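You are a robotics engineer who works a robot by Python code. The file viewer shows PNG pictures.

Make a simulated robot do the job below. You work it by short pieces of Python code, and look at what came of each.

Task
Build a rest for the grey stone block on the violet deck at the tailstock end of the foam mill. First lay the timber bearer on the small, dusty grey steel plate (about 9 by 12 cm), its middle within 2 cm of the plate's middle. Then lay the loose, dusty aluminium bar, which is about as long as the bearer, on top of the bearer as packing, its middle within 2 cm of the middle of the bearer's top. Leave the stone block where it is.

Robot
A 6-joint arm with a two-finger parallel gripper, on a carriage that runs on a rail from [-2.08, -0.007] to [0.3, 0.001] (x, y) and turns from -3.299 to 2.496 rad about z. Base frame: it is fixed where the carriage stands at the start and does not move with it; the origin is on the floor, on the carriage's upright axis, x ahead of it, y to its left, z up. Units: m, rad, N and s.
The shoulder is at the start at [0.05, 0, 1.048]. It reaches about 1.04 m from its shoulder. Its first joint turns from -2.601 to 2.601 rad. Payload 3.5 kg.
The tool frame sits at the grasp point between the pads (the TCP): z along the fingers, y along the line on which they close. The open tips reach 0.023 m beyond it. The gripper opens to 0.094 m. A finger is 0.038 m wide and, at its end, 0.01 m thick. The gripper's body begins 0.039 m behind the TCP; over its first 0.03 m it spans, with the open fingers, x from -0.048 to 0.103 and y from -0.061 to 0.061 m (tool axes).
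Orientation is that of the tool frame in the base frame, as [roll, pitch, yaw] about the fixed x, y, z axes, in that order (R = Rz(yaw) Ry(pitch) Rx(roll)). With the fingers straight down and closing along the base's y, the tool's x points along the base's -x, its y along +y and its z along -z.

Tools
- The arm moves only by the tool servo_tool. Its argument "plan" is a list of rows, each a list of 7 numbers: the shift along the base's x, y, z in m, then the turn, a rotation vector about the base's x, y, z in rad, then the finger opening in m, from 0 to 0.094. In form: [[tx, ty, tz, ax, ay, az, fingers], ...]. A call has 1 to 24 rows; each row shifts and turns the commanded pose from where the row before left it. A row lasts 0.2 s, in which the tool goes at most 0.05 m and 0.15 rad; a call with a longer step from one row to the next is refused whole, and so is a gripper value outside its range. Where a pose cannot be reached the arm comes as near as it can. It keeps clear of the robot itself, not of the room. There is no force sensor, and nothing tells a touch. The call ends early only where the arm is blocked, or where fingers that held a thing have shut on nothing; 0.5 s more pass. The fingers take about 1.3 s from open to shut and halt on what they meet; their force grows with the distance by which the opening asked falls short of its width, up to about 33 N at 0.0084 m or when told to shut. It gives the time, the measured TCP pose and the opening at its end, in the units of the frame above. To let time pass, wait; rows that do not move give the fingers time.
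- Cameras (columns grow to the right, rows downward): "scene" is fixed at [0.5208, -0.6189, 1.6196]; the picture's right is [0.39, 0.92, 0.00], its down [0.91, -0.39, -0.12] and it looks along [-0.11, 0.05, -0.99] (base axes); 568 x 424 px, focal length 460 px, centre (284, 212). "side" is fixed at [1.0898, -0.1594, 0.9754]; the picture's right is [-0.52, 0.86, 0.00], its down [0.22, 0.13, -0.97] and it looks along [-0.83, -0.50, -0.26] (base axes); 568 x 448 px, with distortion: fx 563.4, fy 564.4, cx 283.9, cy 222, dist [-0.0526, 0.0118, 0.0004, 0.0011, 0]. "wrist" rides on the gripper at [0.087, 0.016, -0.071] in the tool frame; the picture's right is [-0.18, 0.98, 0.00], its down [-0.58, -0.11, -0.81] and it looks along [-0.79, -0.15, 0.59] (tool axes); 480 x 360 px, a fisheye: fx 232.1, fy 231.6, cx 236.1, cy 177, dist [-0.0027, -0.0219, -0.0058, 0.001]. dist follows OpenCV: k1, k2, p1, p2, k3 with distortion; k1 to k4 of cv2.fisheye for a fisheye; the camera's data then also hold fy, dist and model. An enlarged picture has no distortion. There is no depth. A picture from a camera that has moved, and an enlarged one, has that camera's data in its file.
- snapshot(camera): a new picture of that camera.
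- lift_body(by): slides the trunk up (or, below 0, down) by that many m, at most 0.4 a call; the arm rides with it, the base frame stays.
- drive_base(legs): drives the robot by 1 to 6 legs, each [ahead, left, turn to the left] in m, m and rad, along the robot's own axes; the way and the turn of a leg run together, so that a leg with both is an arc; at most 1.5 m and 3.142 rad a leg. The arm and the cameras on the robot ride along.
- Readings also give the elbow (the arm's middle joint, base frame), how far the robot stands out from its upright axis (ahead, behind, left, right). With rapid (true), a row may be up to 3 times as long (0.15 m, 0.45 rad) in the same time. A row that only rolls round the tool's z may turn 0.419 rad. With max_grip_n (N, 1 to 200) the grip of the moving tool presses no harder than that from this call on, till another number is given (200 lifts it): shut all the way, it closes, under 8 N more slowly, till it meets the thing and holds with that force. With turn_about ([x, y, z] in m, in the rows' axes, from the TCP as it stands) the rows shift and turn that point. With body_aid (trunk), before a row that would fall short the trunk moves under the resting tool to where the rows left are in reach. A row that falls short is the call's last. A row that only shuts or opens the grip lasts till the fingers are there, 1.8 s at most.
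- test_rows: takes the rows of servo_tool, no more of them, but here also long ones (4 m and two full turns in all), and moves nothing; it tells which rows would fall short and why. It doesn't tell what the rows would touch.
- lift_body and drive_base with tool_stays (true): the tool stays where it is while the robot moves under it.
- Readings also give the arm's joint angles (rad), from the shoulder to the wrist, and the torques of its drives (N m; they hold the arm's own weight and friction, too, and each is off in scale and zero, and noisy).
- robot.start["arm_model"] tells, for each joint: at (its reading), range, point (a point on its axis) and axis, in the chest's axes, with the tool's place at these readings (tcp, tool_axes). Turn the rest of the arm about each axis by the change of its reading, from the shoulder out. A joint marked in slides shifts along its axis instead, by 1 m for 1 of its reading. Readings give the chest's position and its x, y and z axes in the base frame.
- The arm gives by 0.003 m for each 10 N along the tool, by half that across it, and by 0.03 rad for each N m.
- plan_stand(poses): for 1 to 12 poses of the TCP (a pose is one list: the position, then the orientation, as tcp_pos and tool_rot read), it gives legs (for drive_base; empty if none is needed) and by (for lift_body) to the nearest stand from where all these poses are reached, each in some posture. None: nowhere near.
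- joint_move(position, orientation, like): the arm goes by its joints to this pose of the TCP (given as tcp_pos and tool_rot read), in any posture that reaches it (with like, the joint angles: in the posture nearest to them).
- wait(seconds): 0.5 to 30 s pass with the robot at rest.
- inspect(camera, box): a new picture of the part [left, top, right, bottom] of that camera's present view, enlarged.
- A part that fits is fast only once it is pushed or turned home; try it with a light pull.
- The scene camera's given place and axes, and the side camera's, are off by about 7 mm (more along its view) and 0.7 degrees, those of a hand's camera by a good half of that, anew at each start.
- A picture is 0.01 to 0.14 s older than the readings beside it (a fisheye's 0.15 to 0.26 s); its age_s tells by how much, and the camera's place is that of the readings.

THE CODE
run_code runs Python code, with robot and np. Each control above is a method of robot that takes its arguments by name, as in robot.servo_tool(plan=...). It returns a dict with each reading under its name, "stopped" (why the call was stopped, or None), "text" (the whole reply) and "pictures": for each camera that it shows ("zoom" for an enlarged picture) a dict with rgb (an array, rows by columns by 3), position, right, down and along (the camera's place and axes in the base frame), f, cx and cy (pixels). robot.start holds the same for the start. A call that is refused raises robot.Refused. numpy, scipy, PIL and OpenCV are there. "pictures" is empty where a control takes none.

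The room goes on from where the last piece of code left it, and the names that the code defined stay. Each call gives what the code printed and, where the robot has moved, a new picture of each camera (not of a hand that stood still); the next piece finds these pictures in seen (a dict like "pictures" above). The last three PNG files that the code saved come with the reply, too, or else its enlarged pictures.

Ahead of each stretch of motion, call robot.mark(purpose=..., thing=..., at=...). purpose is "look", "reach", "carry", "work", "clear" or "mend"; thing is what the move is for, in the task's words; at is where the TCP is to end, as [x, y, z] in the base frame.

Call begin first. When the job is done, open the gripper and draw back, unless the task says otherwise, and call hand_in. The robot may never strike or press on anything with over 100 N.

Request:
begin()

```text
The code runs in /workdir/runs/start0.
t: 0.0
tcp_pos: [0.3992, -0.3077, 0.8759]
tool_rot: [3.139, 0.001, -3.141]
opening: 0.0942
joint angles: [0.721, 0.0, 0.031, 0.031, 0.0, -1.571, -0.721]
joint torques: [-0.02, 0.04, -0.04, -0.08, -0.03, -0.02, 0.0]
elbow: [0.3226, -0.2412, 1.0478]
trunk travel left (down, up): [-0.573, 0.397]
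robot x, y, heading: [0.0, 0.0022, -0.008]
stands out: [0.511, 2.29, 0.22, 0.368]
chest position: [-0.0002, -0.0005, 1.0485]
chest axes: [[1.0, 0.0, 0.0], [0.0, 1.0, 0.0], [0.0, 0.0, 1.0]]
at 0 s; pictures: scene, wrist, side
```

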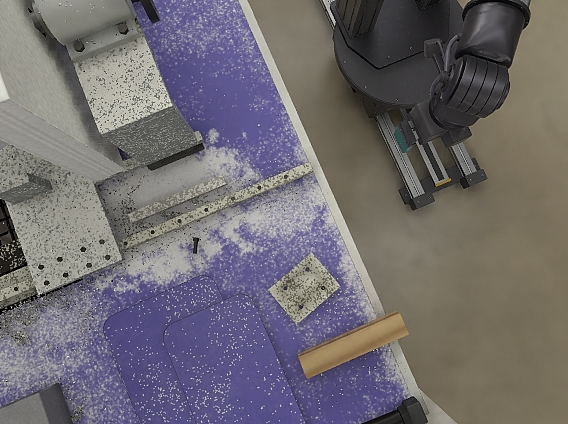

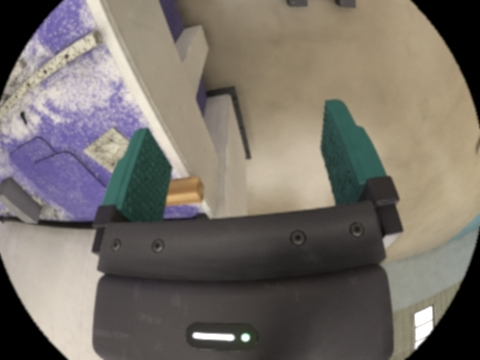

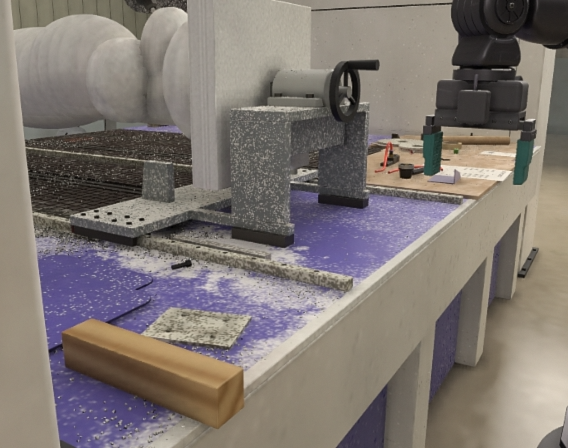

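```python
import json
s=robot.start
print({k:v for k,v in s.items() if k not in('pictures',)})
for k,p in s['pictures'].items():
    print(k,{a:b for a,b in p.items() if a!='rgb'})
from PIL import Image
z1=robot.inspect(camera='scene',box=[250,230,430,400])
z2=robot.inspect(camera='scene',box=[100,130,260,270])
z3=robot.inspect(camera='side',box=[130,200,330,300])
for z in (z1,z2,z3): print({a:(b if a!='rgb' else b.shape) for a,b in z['pictures']['zoom'].items()})
```

```text
{'stopped': None, 'text': 't: 0.0\ntcp_pos: [0.3992, -0.3077, 0.8759]\ntool_rot: [3.139, 0.001, -3.141]\nopening: 0.0942\njoint angles: [0.721, 0.0, 0.031, 0.031, 0.0, -1.571, -0.721]\njoint torques: [-0.02, 0.04, -0.04, -0.08, -0.03, -0.02, 0.0]\nelbow: [0.3226, -0.2412, 1.0478]\ntrunk travel left (down, up): [-0.573, 0.397]\nrobot x, y, heading: [0.0, 0.0022, -0.008]\nstands out: [0.511, 2.29, 0.22, 0.368]\nchest position: [-0.0002, -0.0005, 1.0485]\nchest axes: [[1.0, 0.0, 0.0], [0.0, 1.0, 0.0], [0.0, 0.0, 1.0]]', 't': 0.0, 'tcp_pos': [0.3992, -0.3077, 0.8759], 'tool_rot': [3.139, 0.001, -3.141], 'opening': 0.0942, 'joint angles': [0.721, 0.0, 0.031, 0.031, 0.0, -1.571, -0.721], 'joint torques': [-0.02, 0.04, -0.04, -0.08, -0.03, -0.02, 0.0], 'elbow': [0.3226, -0.2412, 1.0478], 'trunk travel left (down, up)': [-0.573, 0.397], 'robot x, y, heading': [0.0, 0.0022, -0.008], 'stands out': [0.511, 2.29, 0.22, 0.368], 'chest position': [-0.0002, -0.0005, 1.0485], 'chest axes': [[1.0, 0.0, 0.0], [0.0, 1.0, 0.0], [0.0, 0.0, 1.0]], 'arm_model': {'at': [0.72117, 0.0, 0.03211, 0.03211, -0.00017, -1.57027, -0.721], 'range': [[-2.56563, 2.56563], [0.0, 0.0], [0.0, 0.24435], [0.0, 0.24435], [-2.86234, 2.86234], [-2.00713, 2.00713], [-3.00197, 3.00197]], 'point': [[0.05, 0.0, -0.11], [0.05, 0.0, 0.0], [0.2845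, -0.2061, 0.0], [0.3237, -0.2406, 0.0], [0.3237, -0.2406, 0.0], [0.3988, -0.3066, 0.0], [0.3988, -0.3066, -0.065]], 'axis': [[0.0, 0.0, -1.0], [0.0, 0.0, 0.0], [0.7511, -0.6602, 0.0], [0.7511, -0.6602, 0.0], [0.7511, -0.6602, 0.0], [-0.6602, -0.7511, 0.0001], [0.0003, -0.0004, -1.0]], 'slides': [False, False, True, True, False, False, False], 'tcp': [0.3989, -0.3067, -0.172], 'tool_axes': [[-1.0, 0.0001, -0.0003], [0.0001, 1.0, -0.0004], [0.0003, -0.0004, -1.0]]}}
scene {'position': array([ 0.5208, -0.6189,  1.6196]), 'right': array([0.3901, 0.9208, 0.    ]), 'down': array([ 0.914 , -0.3872, -0.121 ]), 'along': array([-0.1114,  0.0472, -0.9927]), 'f': 459.5, 'cx': 284.0, 'cy': 212.0, 'age_s': 0.063}
wrist {'position': array([ 0.3126, -0.289 ,  0.9485]), 'right': array([ 1.835e-01,  9.830e-01, -3.000e-04]), 'down': array([ 0.5804, -0.1082,  0.8071]), 'along': array([ 0.7934, -0.1484, -0.5904]), 'f': 232.1, 'cx': 236.1, 'cy': 177.0, 'fy': 231.6, 'dist': array([-0.0027, -0.0219, -0.0058,  0.001 ]), 'model': 'fisheye', 'age_s': 0.208}
side {'position': array([ 1.0898, -0.1594,  0.9754]), 'right': array([-0.5178,  0.8555,  0.    ]), 'down': array([ 0.2215,  0.134 , -0.9659]), 'along': array([-0.8263, -0.5001, -0.2589]), 'f': 563.4, 'cx': 283.9, 'cy': 222.0, 'fy': 564.4, 'dist': array([-0.0526,  0.0118,  0.0004,  0.0011,  0.    ]), 'model': 'radial', 'age_s': 0.115}
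{'position': array([ 0.5208, -0.6189,  1.6196]), 'right': array([0.3901, 0.9208, 0.    ]), 'down': array([ 0.914 , -0.3872, -0.121 ]), 'along': array([-0.1114,  0.0472, -0.9927]), 'f': 1146.0, 'cx': 144.3, 'cy': -44.9, 'age_s': 0.063, 'rgb': (424, 568, 3)}
{'position': array([ 0.5208, -0.6189,  1.6196]), 'right': array([0.3901, 0.9208, 0.    ]), 'down': array([ 0.914 , -0.3872, -0.121 ]), 'along': array([-0.1114,  0.0472, -0.9927]), 'f': 1391.6, 'cx': 599.0, 'cy': 248.3, 'age_s': 0.063, 'rgb': (424, 568, 3)}
{'position': array([ 1.0898, -0.1594,  0.9754]), 'right': array([-0.5178,  0.8555,  0.    ]), 'down': array([ 0.2215,  0.134 , -0.9659]), 'along': array([-0.8263, -0.5001, -0.2589]), 'f': 1592.4, 'cx': 437.5, 'cy': 144.0, 'age_s': 0.115, 'rgb': (447, 568, 3)}
at 0 s; pictures: 002_zoom.png, 003_zoom.png, 004_zoom.png
```

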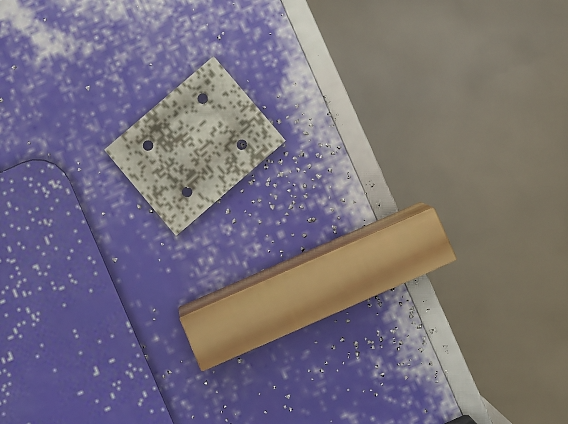

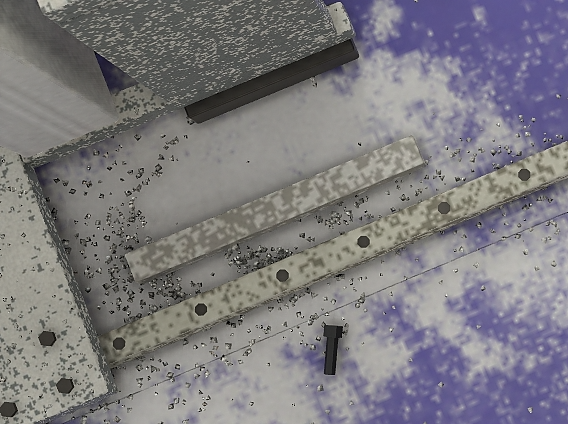

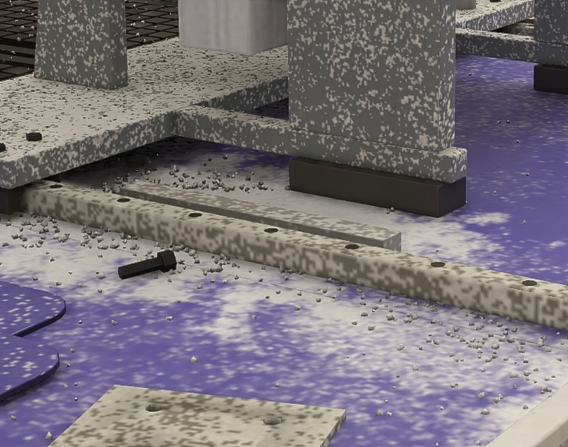

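```python
import cv2
from scipy.spatial.transform import Rotation as Rot
def ray(p,u,v):
    f=p['f']; fy=p.get('fy',f)
    K=np.array([[f,0,p['cx']],[0,fy,p['cy']],[0,0,1.]])
    pt=np.array([[[u,v]]],float)
    m=p.get('model')
    if m=='fisheye': x,y=cv2.fisheye.undistortPoints(pt,K,np.array(p['dist'],float))[0,0]
    elif m=='radial': x,y=cv2.undistortPoints(pt,K,np.array(p['dist'],float))[0,0]
    else: x,y=(u-p['cx'])/f,(v-p['cy'])/fy
    d=x*p['right']+y*p['down']+p['along']
    return np.array(p['position']),d/np.linalg.norm(d)
def onz(p,u,v,z):
    o,d=ray(p,u,v); return o+d*(z-o[2])/d[2]
def tri(*obs):
    A=np.zeros((3,3));b=np.zeros(3);rs=[]
    for p,u,v in obs:
        o,d=ray(p,u,v);M=np.eye(3)-np.outer(d,d);A+=M;b+=M@o;rs.append((o,M))
    X=np.linalg.solve(A,b)
    return X,[float(np.linalg.norm(M@(X-o))) for o,M in rs]
def proj(p,X):
    X=np.atleast_2d(X).astype(float)
    R=np.array([p['right'],p['down'],p['along']]);c=(X-p['position'])@R.T
    f=p['f']; fy=p.get('fy',f)
    K=np.array([[f,0,p['cx']],[0,fy,p['cy']],[0,0,1.]])
    m=p.get('model')
    if m=='fisheye': return cv2.fisheye.projectPoints(c[None],np.zeros(3),np.zeros(3),K,np.array(p['dist'],float))[0][0]
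    return cv2.projectPoints(c,np.zeros(3),np.zeros(3),K,np.array(p['dist'],float) if m=='radial' else None)[0][:,0]
def zoom(cam,box,name=None,s=2):
    p=robot.inspect(camera=cam,box=box)['pictures']['zoom']
    if name: Image.fromarray(p['rgb']).resize((p['rgb'].shape[1]*s,p['rgb'].shape[0]*s),Image.LANCZOS).save(name)
    return p
Z1,Z2,Z3=[z['pictures']['zoom'] for z in (z1,z2,z3)]
Z4=zoom('side',[50,290,270,440],'a.png')
Z5=zoom('scene',[288,298,418,392],'b.png')
Z6=zoom('scene',[258,245,354,330],'c.png')
```

```text
at 0 s; pictures: a.png, b.png, c.png
```

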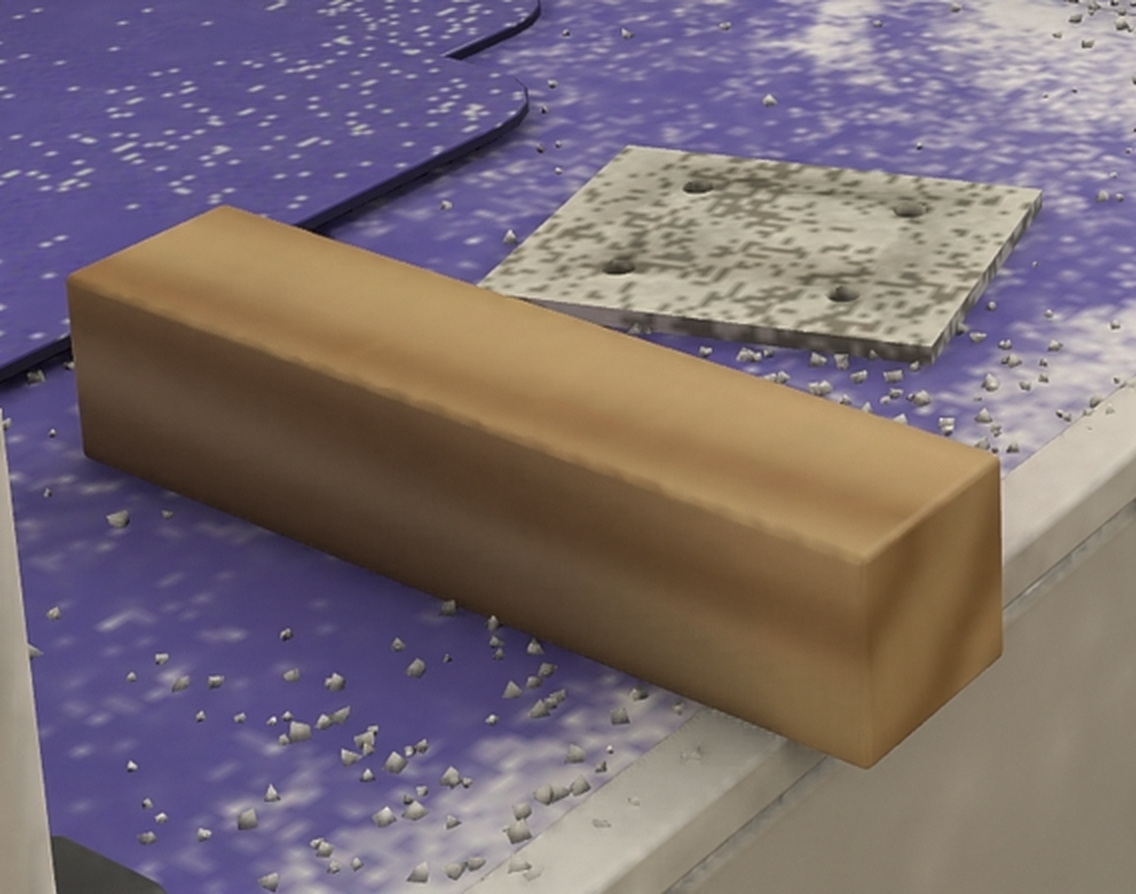

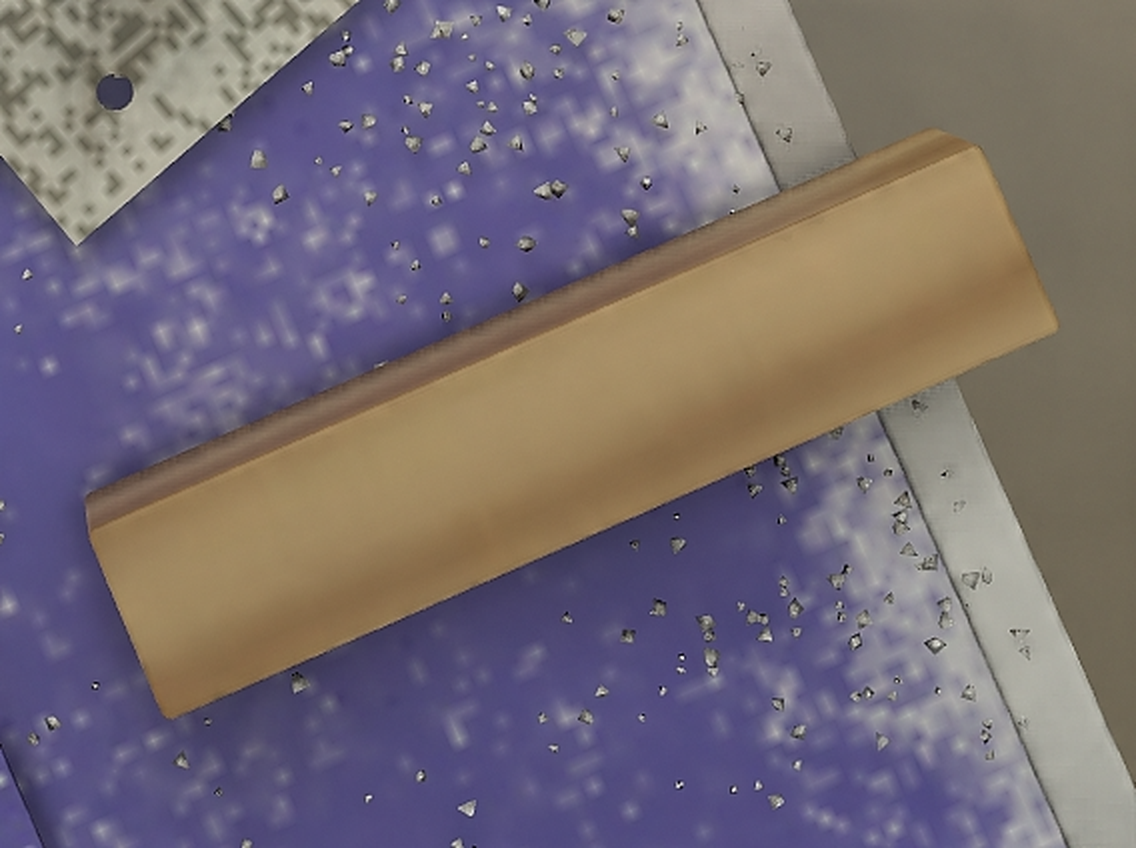

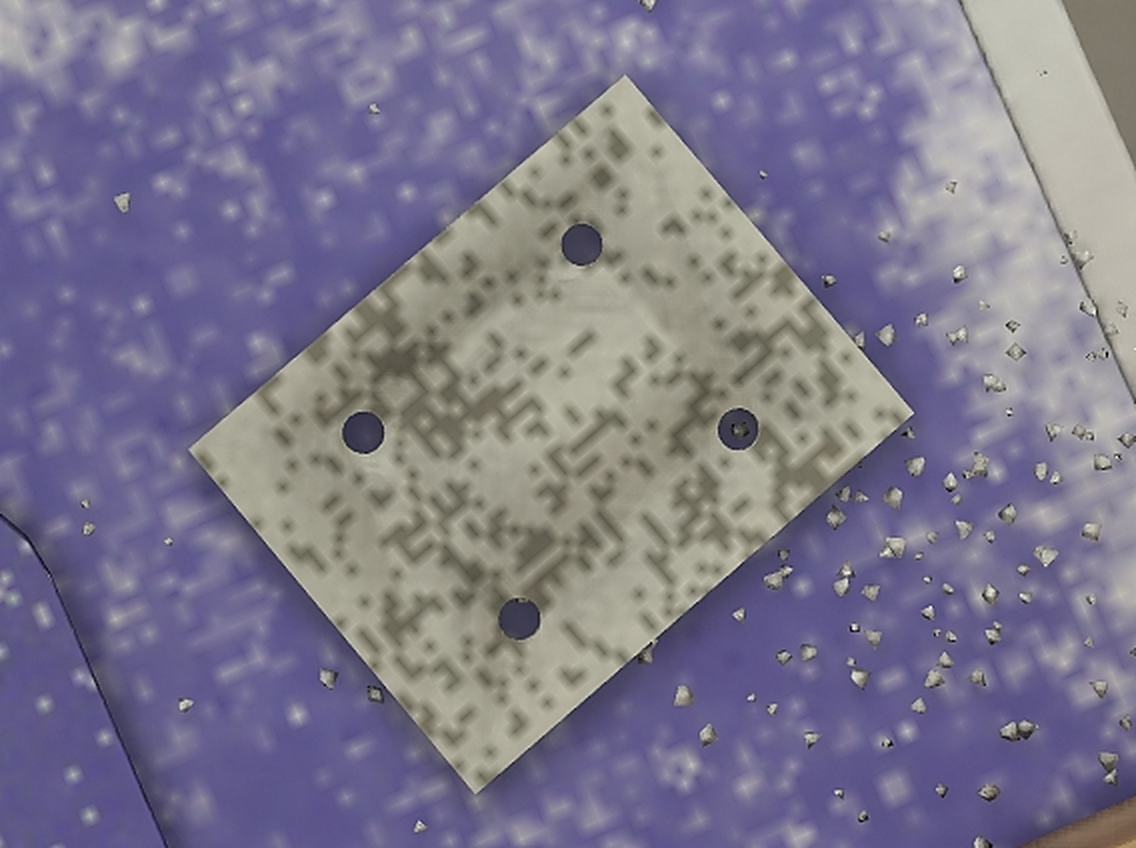

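```python
np.set_printoptions(precision=4,suppress=True)
def H(p,u,v,s=2): return (p,(u+.5)/s-.5,(v+.5)/s-.5)
P={}
P['pl_a']=[H(Z6,626,74),H(Z4,1042,189)]
P['pl_b']=[H(Z6,914,412),H(Z4,932,347)]
P['pl_d']=[H(Z6,189,449),H(Z4,628,146)]
P['h1']=[H(Z6,581.5,244),H(Z4,908,209)]
P['h2']=[H(Z6,738,428),H(Z4,842,294)]
P['h3']=[H(Z6,519,618),H(Z4,619,267)]
P['h4']=[H(Z6,363,432),H(Z4,698,186)]
P['b1']=[H(Z5,980,146),H(Z4,999,455)]
P['b2']=[H(Z5,1059,329),H(Z4,863,561)]
P['b3']=[H(Z5,168,720),H(Z4,66,278)]
P['b4']=[H(Z5,90,537),H(Z4,223,204)]
P['b1b']=[H(Z5,935,127),H(Z4,1003,655)]
for k,v in P.items(): print(k,*tri(*v))
Z7=zoom('scene',[118,160,238,240],'a.png')
Z8=zoom('side',[160,215,290,285],'b.png')
Z9=zoom('side',[410,90,550,200],'c.png')
```

```text
pl_a [ 0.5151 -0.5551  0.659 ] [0.0025865546534498654, 0.002586554653449832]
pl_b [ 0.6021 -0.5274  0.6592] [0.002051487172484606, 0.0020514871724846393]
pl_d [ 0.5507 -0.6685  0.6588] [0.00212359987458176, 0.00212359987458175]
h1 [ 0.5439 -0.5776  0.6593] [0.00257824309019166, 0.0025782430901916445]
h2 [ 0.5911 -0.5624  0.659 ] [0.0022966927335301294, 0.002296692733530143]
h3 [ 0.6087 -0.619   0.6592] [0.0018989948860426006, 0.0018989948860427526]
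h4 [ 0.5615 -0.634   0.6592] [0.002149860043528635, 0.0021498600435287487]
b1 [ 0.6919 -0.4444  0.6989] [0.0016789960991322552, 0.001678996099132299]
b2 [ 0.735  -0.4444  0.6988] [0.0010129925599260809, 0.0010129925599263658]
b3 [ 0.7348 -0.6611  0.6984] [0.000769424032443073, 0.0007694240324431701]
b4 [ 0.6919 -0.6616  0.6987] [0.0008870770992710016, 0.0008870770992710226]
b1b [ 0.6919 -0.4443  0.6558] [0.00187099723933434, 0.0018709972393343426]
at 0 s; pictures: a.png, b.png, c.png
```

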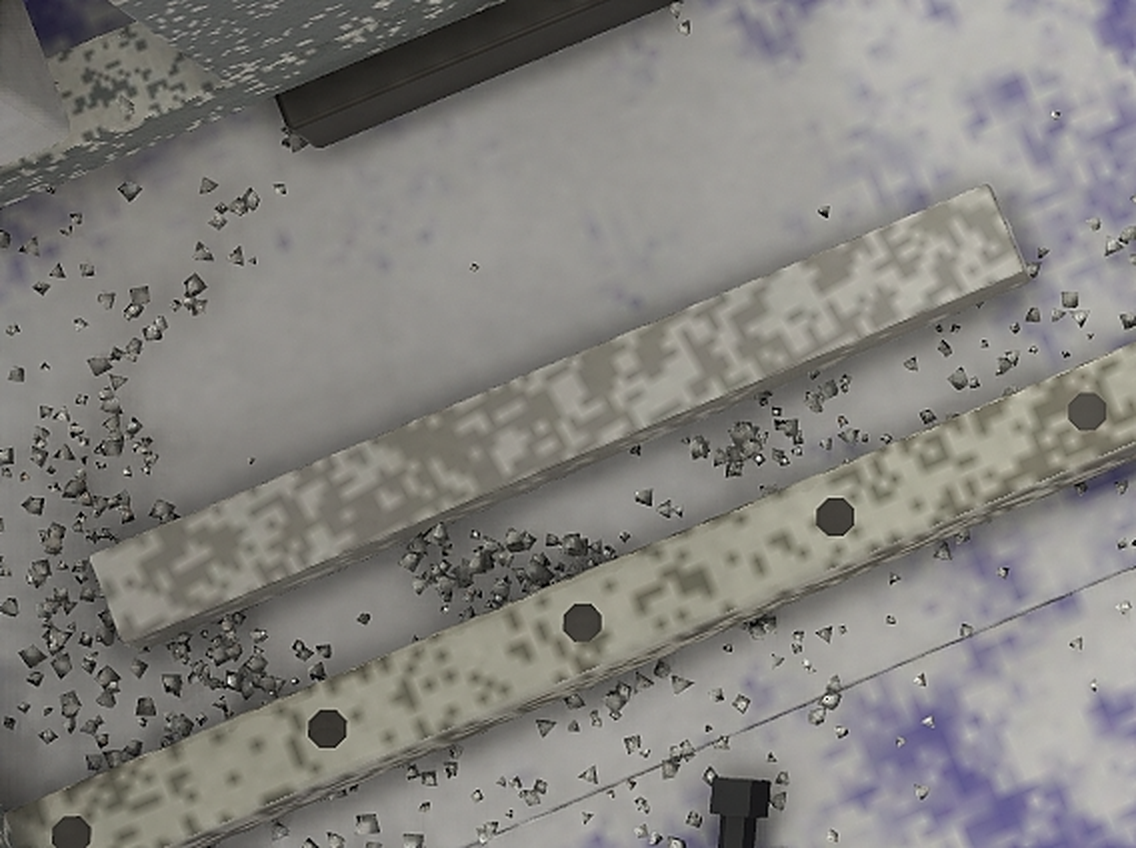

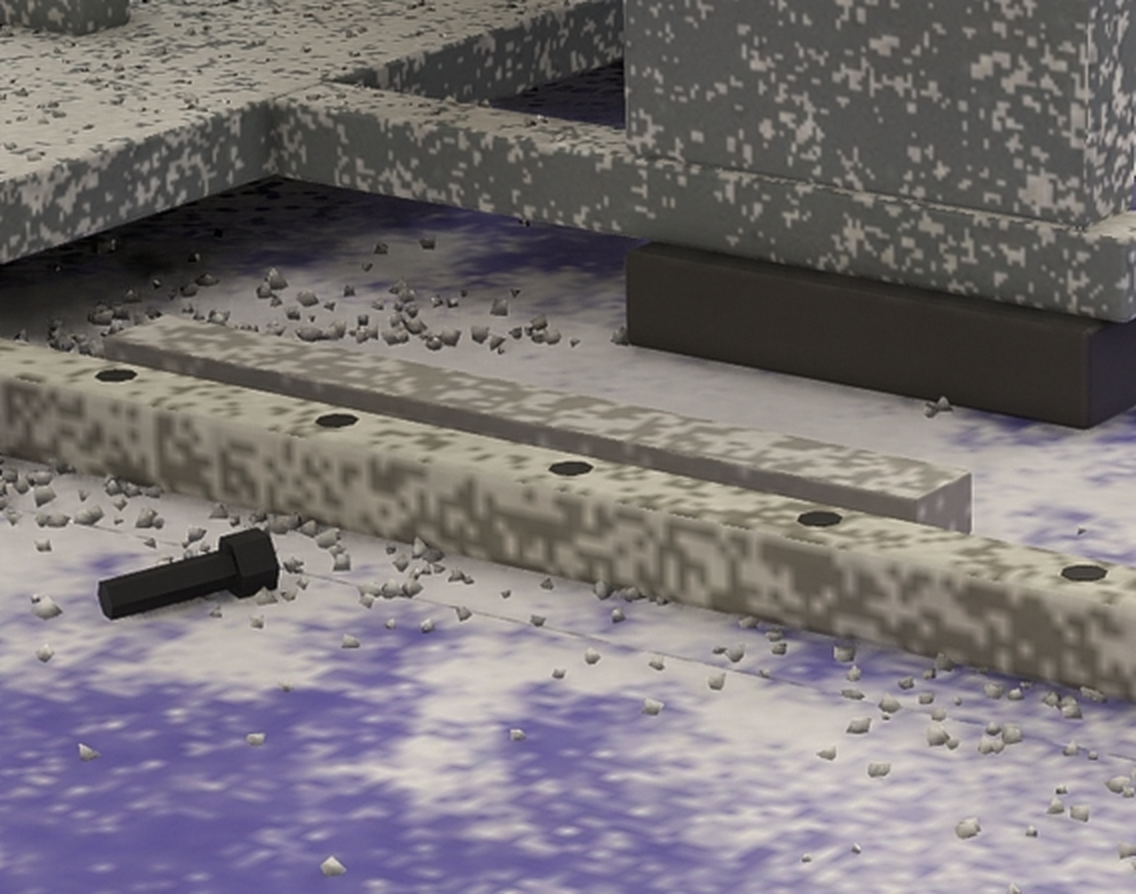

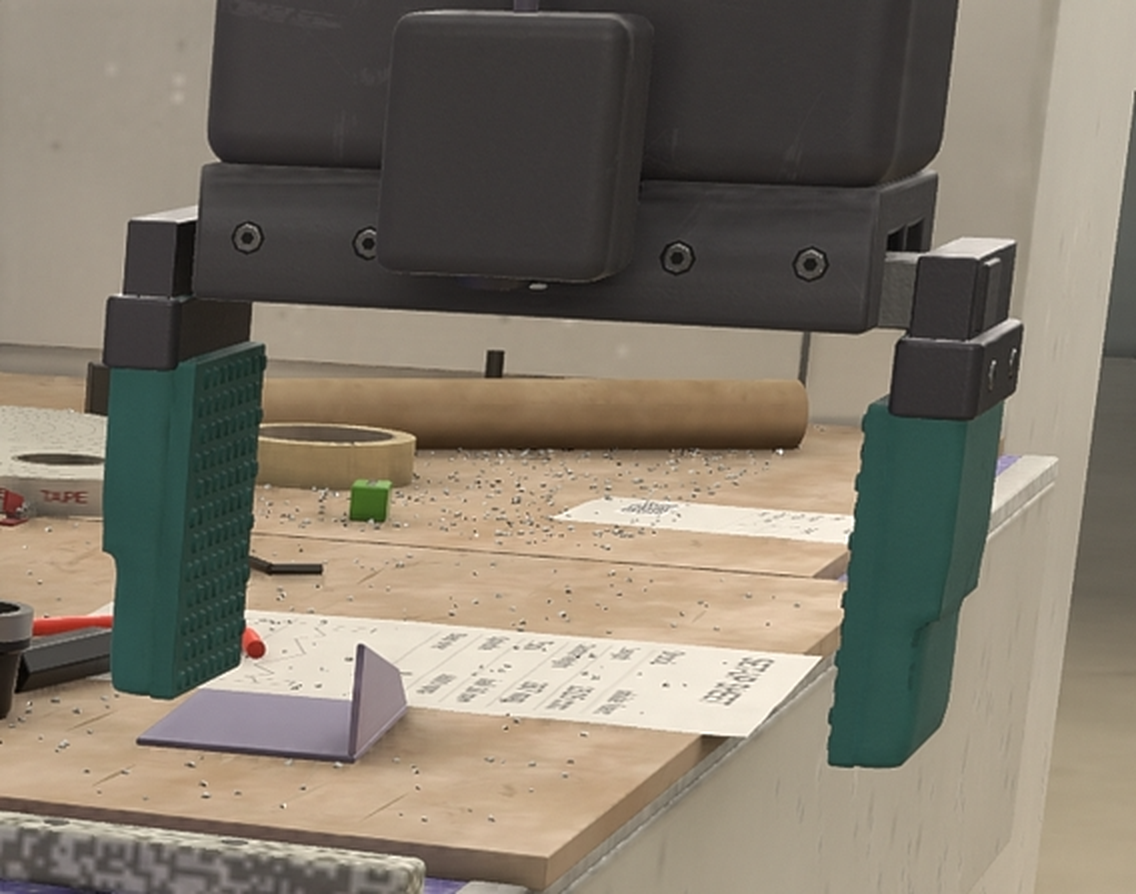

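```python
P['a1']=[H(Z7,988,184),H(Z8,971,474)]
P['a2']=[H(Z7,1024,270),H(Z8,917,501)]
P['a3']=[H(Z7,123,642),H(Z8,104,337)]
P['a4']=[H(Z7,89,557),H(Z8,167,314)]
P['r1']=[H(Z7,1087,411),H(Z8,1083,573)]
P['r2']=[H(Z7,835,517),H(Z8,819,519)]
P['r3']=[H(Z7,582,622),H(Z8,571,468)]
P['r4']=[H(Z7,327,728),H(Z8,337,420)]
P['r5']=[H(Z7,71,834),H(Z8,116,375)]
P['foot']=[H(Z7,318,148),H(Z8,627,344)]
for k,v in list(P.items())[12:]: print(k,*tri(*v))
S0=s['pictures']
Z10=zoom('scene',[0,0,260,200],'a.png')
Z11=zoom('side',[150,0,430,260],'b.png')
Z12=zoom('scene',[380,90,490,175],'c.png')
```

```text
a1 [ 0.2916 -0.6652  0.6657] [0.0033544698709435513, 0.0033544698709432204]
a2 [ 0.3127 -0.6649  0.666 ] [0.0030551152967953697, 0.003055115296795313]
a3 [ 0.3128 -0.8784  0.6668] [0.003090494837902129, 0.003090494837902253]
a4 [ 0.2921 -0.8786  0.6669] [0.002962771347848801, 0.0029627713478487536]
r1 [ 0.3325 -0.6434  0.6589] [0.021876323609618165, 0.021876323609618126]
r2 [ 0.3325 -0.7047  0.6598] [0.021509272189715368, 0.021509272189715347]
r3 [ 0.3325 -0.7657  0.6608] [0.020898976279538652, 0.020898976279538396]
r4 [ 0.3326 -0.8267  0.6619] [0.020239736490784657, 0.02023973649078461]
r5 [ 0.3327 -0.8875  0.6628] [0.01942100964903065, 0.019421009649030638]
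foot [ 0.2223 -0.8022  0.6541] [0.0036119065815810787, 0.0036119065815808345]
at 0 s; pictures: a.png, b.png, c.png
```

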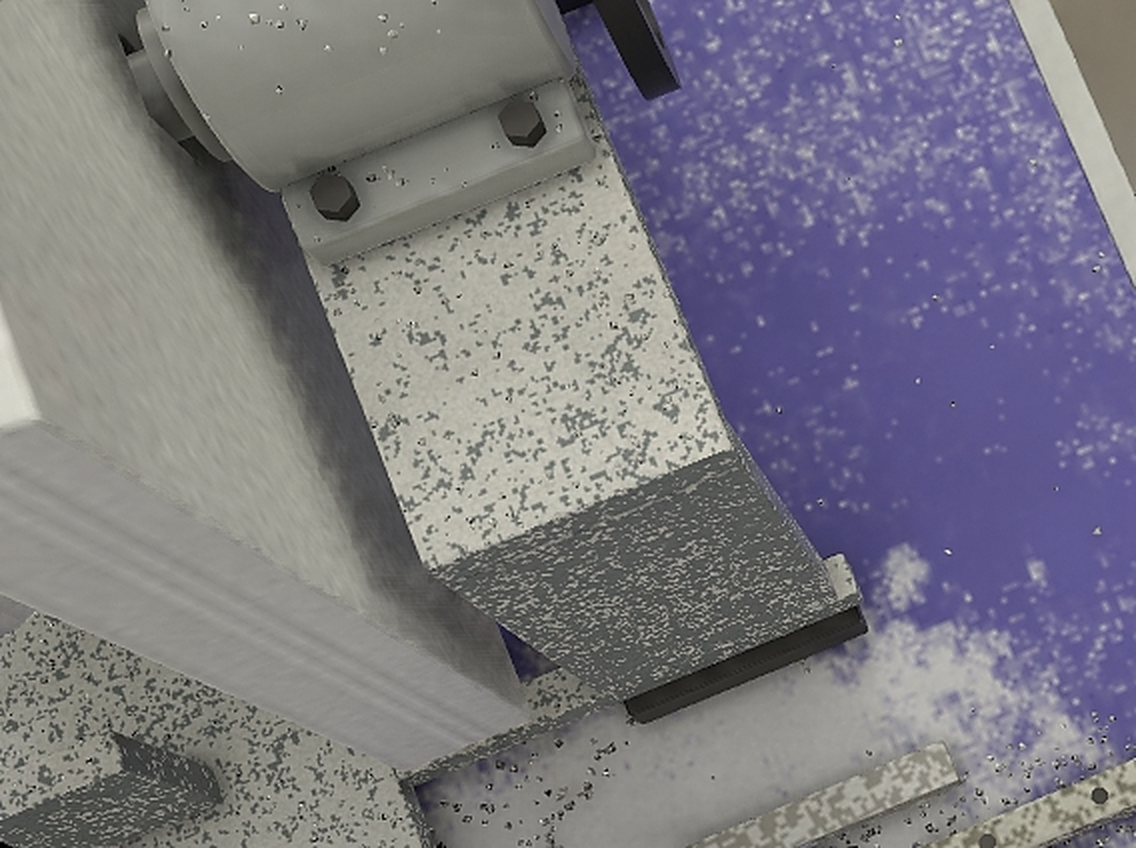

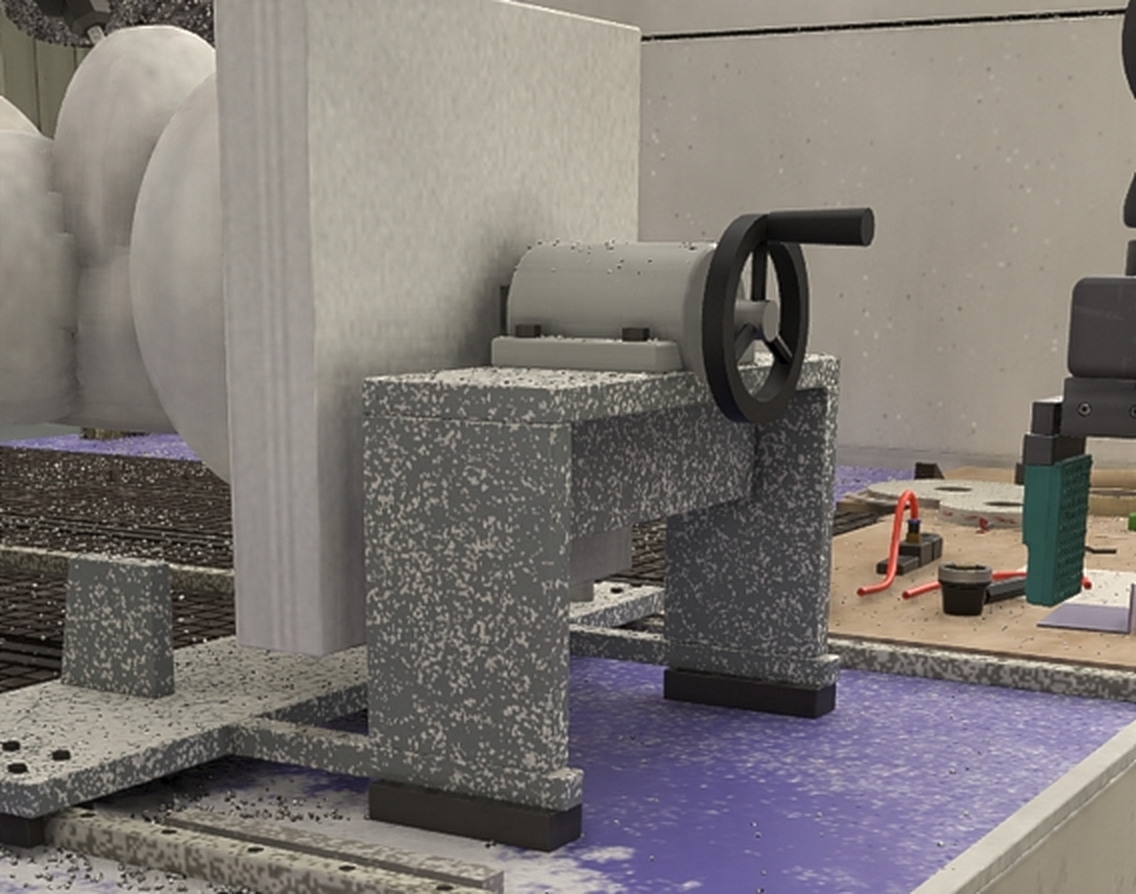

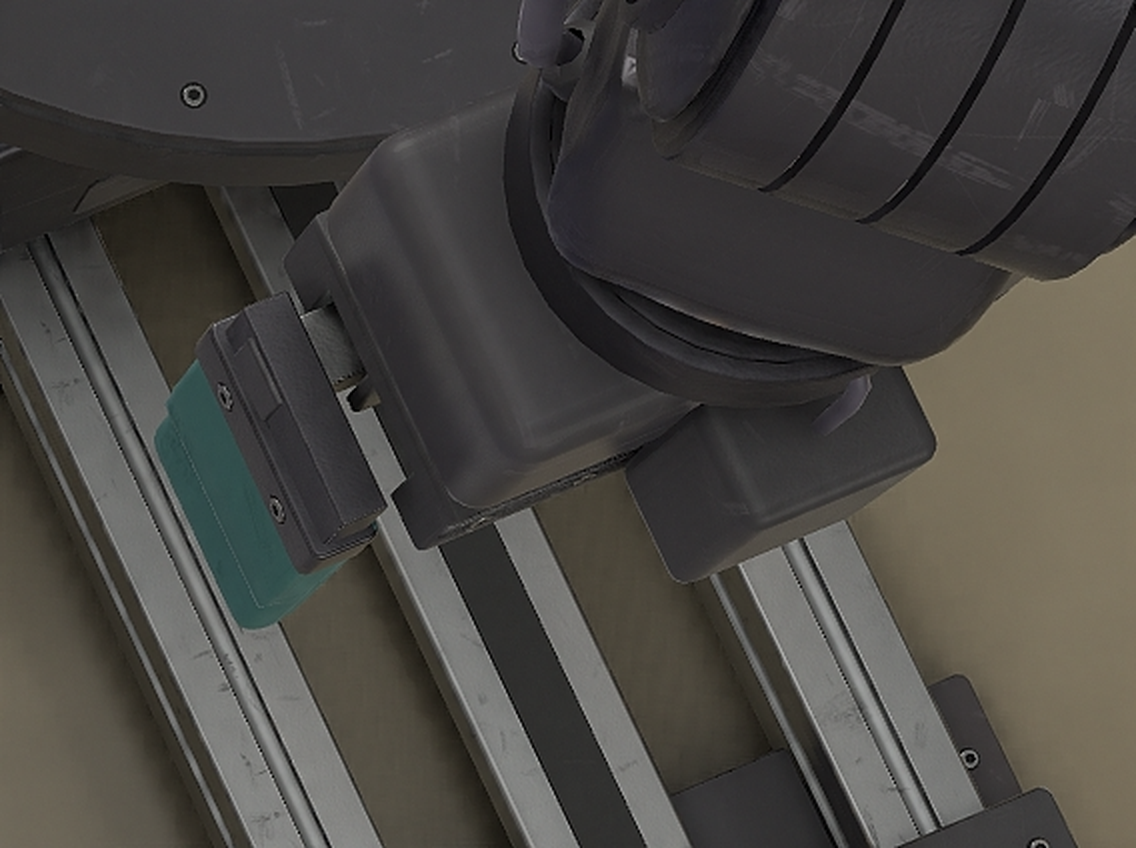

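```python
for k in ['r1','r2','r3','r4','r5']: P.pop(k)
P['r1']=[H(Z7,1087,411),H(Z8,819,519)]
P['r2']=[H(Z7,835,517),H(Z8,571,468)]
P['r3']=[H(Z7,582,622),H(Z8,337,420)]
P['r4']=[H(Z7,327,728),H(Z8,116,375)]
P['t1']=[H(Z10,729,450),H(Z11,571,390)]
P['t2']=[H(Z10,428,571),H(Z11,364,378)]
P['t3']=[H(Z10,868,630),H(Z11,553,851)]
P['foam']=[H(Z10,523,708),H(Z11,322,654)]
P['foam2']=[H(Z10,399,768),H(Z11,238,645)]
for k in ['r1','r2','r3','r4','t1','t2','t3','foam','foam2']: print(k,*tri(*P[k]))
Z13=zoom('wrist',[0,20,130,120],'a.png')
Z14=zoom('wrist',[70,110,220,220],'b.png')
Image.fromarray(S0['side']['rgb']).resize((1136,896),Image.LANCZOS).save('c.png')
print(Z13['rgb'].shape)
```

```text
r1 [ 0.3489 -0.6636  0.6729] [0.003106872719841665, 0.003106872719841731]
r2 [ 0.349  -0.7231  0.673 ] [0.002856275303897582, 0.0028562753038975496]
r3 [ 0.349  -0.7826  0.6732] [0.0028602257547344734, 0.002860225754734683]
r4 [ 0.349  -0.8422  0.6732] [0.0028571740122168496, 0.002857174012216638]
t1 [ 0.2093 -0.6818  0.9038] [0.0031694555744447572, 0.0031694555744448648]
t2 [ 0.2133 -0.8071  0.9067] [0.0018704175426409743, 0.0018704175426412508]
t3 [ 0.2207 -0.6789  0.6546] [0.0027578787039467074, 0.00275787870394662]
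foam [ 0.2236 -0.832   0.7496] [0.0037525782659684065, 0.0037525782659685123]
foam2 [ 0.227  -0.8931  0.7489] [0.0029043160636999577, 0.0029043160637001204]
(480, 480, 3)
at 0 s; pictures: a.png, b.png, c.png
```

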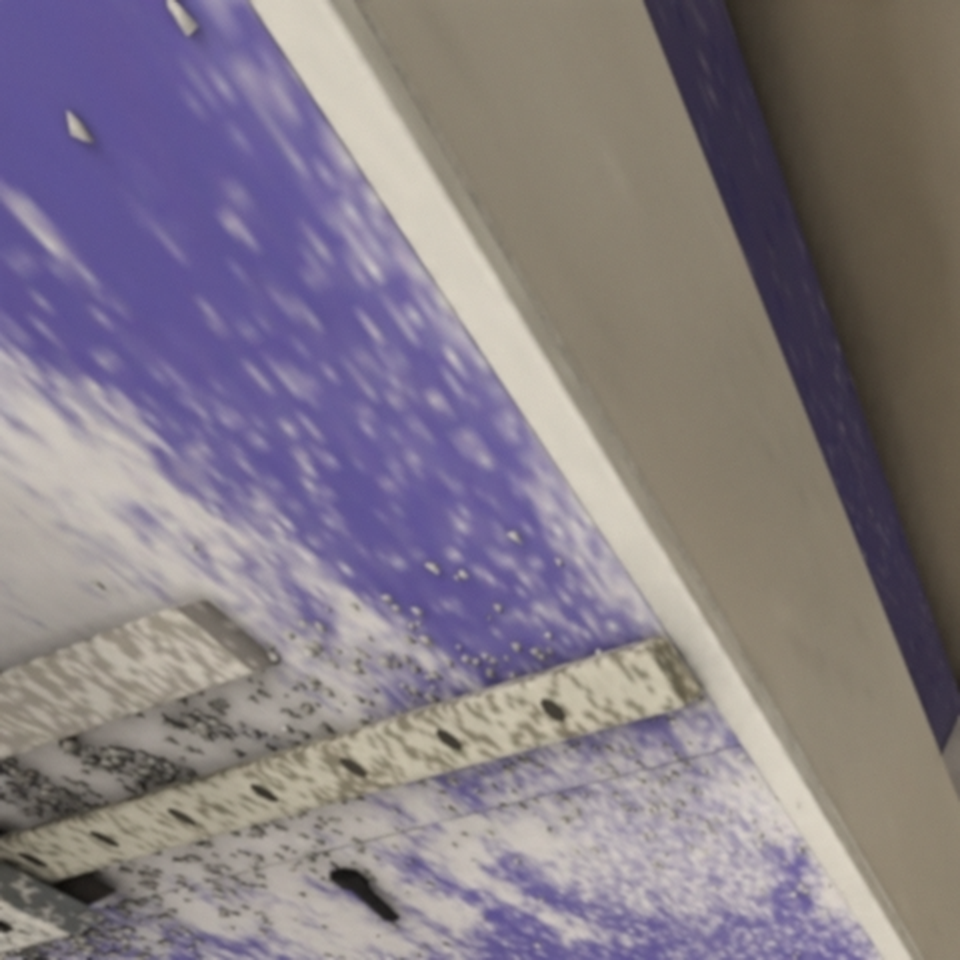

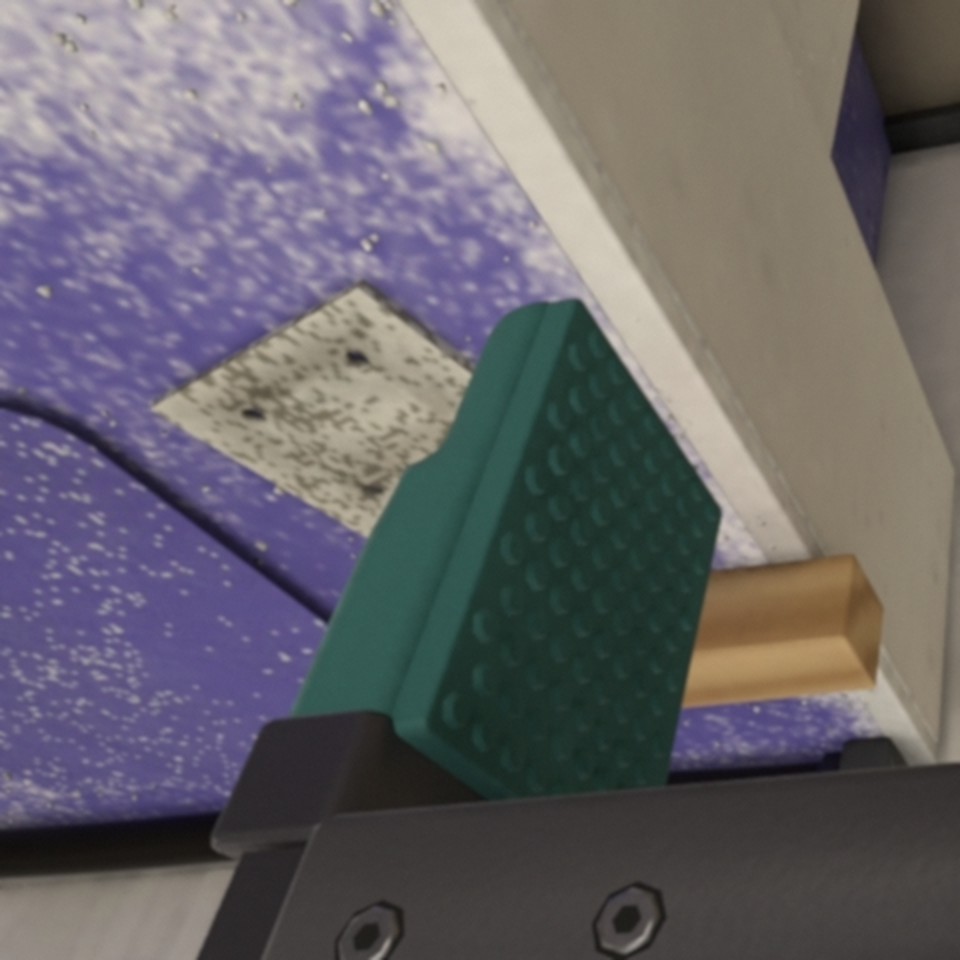

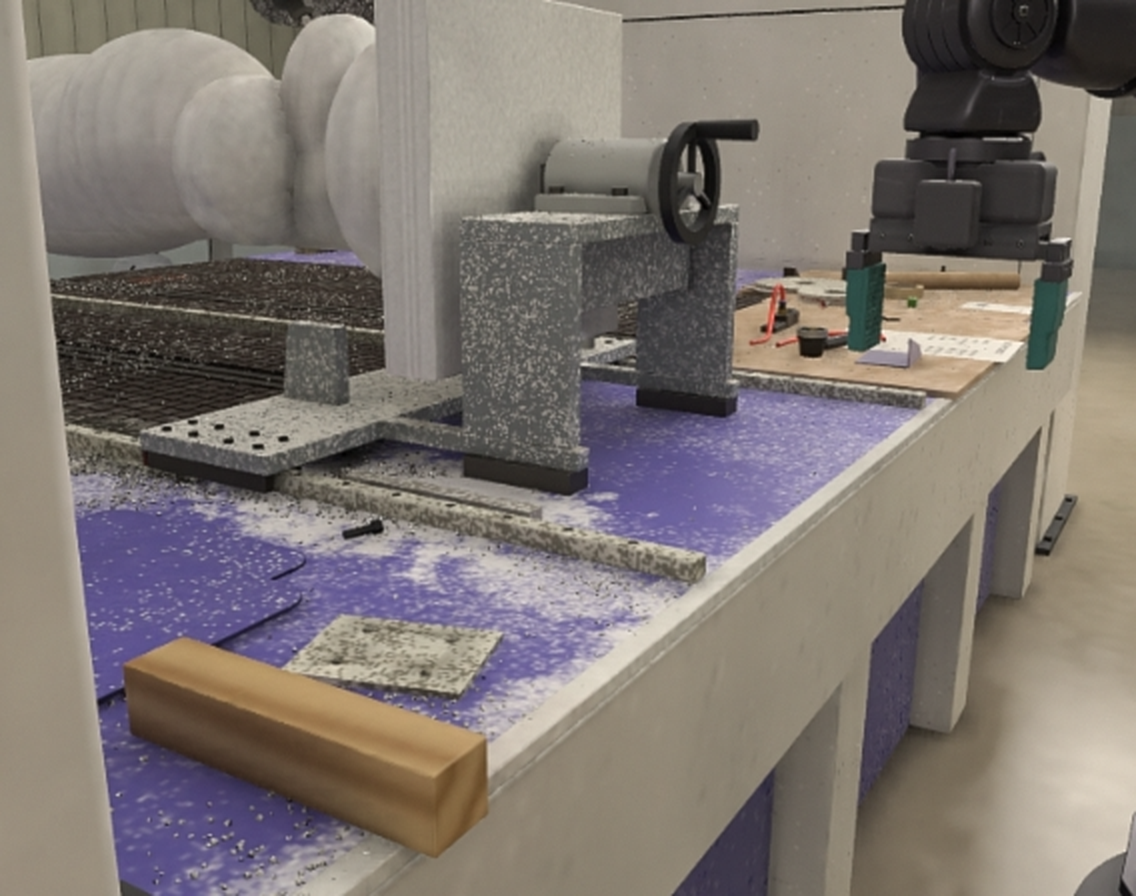

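```python
print(robot.test_rows(plan=[[0.1,-0.2,0,0,0,-1.571,0.094],[0,0,-0.05,0,0,0,0.094],[0,0,-0.05,0,0,0,0.094],[0,0,-0.1,0,0,0,0.094]])['text'])
sc=S0['scene'];sd=S0['side'];wr=S0['wrist']
print('black',onz(sc,400,402,0.68),onz(sc,370,421,0.68))
for uv in [(12,0),(55,440)]:
    o,d=ray(sd,*uv);print('side',d[:2]/np.linalg.norm(d[:2]),[o[:2]+d[:2]*(y-o[1])/d[1] for y in(-.40,-.45,-.5)])
for uv in [(420,390),(452,423)]:
    o,d=ray(sc,*uv);print('scene',d[:2]/np.linalg.norm(d[:2]),[o+d*(y-o[1])/d[1] for y in(-.40,-.45,-.5)])
print('deck edge',onz(Z5,*H(Z5,1068,847)[1:],0.655),onz(Z5,*H(Z5,697,0)[1:],0.655),onz(Z5,*H(Z5,790,0)[1:],0.655))
print('mat',[onz(Z1,*uv,0.657) for uv in [(35,159),(68,178),(170,420)]])
Z15=zoom('scene',[350,360,470,424],'a.png')
Z16=zoom('wrist',[150,60,290,230],'b.png')
Z17=zoom('side',[400,0,568,200],'c.png')
```

```text
would fall short: row 2, 3, 4 (row 2: the arm can't take that pose from this posture; short by 0.05 m and 0.0 rad; the last pose is in reach with the trunk moved by -0.2 m; with body_aid the robot looks for a place from which the rows are in reach)
black [ 0.8497 -0.5112  0.68  ] [ 0.8592 -0.58    0.68  ]
side [-0.5601 -0.8284] [array([ 0.9271, -0.4   ]), array([ 0.8933, -0.45  ]), array([ 0.8595, -0.5   ])]
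side [-0.5483 -0.8363] [array([ 0.9321, -0.4   ]), array([ 0.8993, -0.45  ]), array([ 0.8665, -0.5   ])]
scene [0.9036 0.4283] [array([ 0.9826, -0.4   ,  0.2789]), array([ 0.8771, -0.45  ,  0.5852]), array([ 0.7717, -0.5   ,  0.8914])]
scene [0.9095 0.4156] [array([ 0.9998, -0.4   ,  0.506 ]), array([ 0.8904, -0.45  ,  0.7604]), array([ 0.781 , -0.5   ,  1.0147])]
deck edge [ 0.8513 -0.4824  0.655 ] [ 0.6421 -0.4822  0.655 ] [ 0.6507 -0.4619  0.655 ]
mat [array([ 0.5341, -0.7228,  0.657 ]), array([ 0.5591, -0.7036,  0.657 ]), array([ 0.7686, -0.7013,  0.657 ])]
at 0 s; pictures: scene, wrist, side, a.png, b.png, c.png
```

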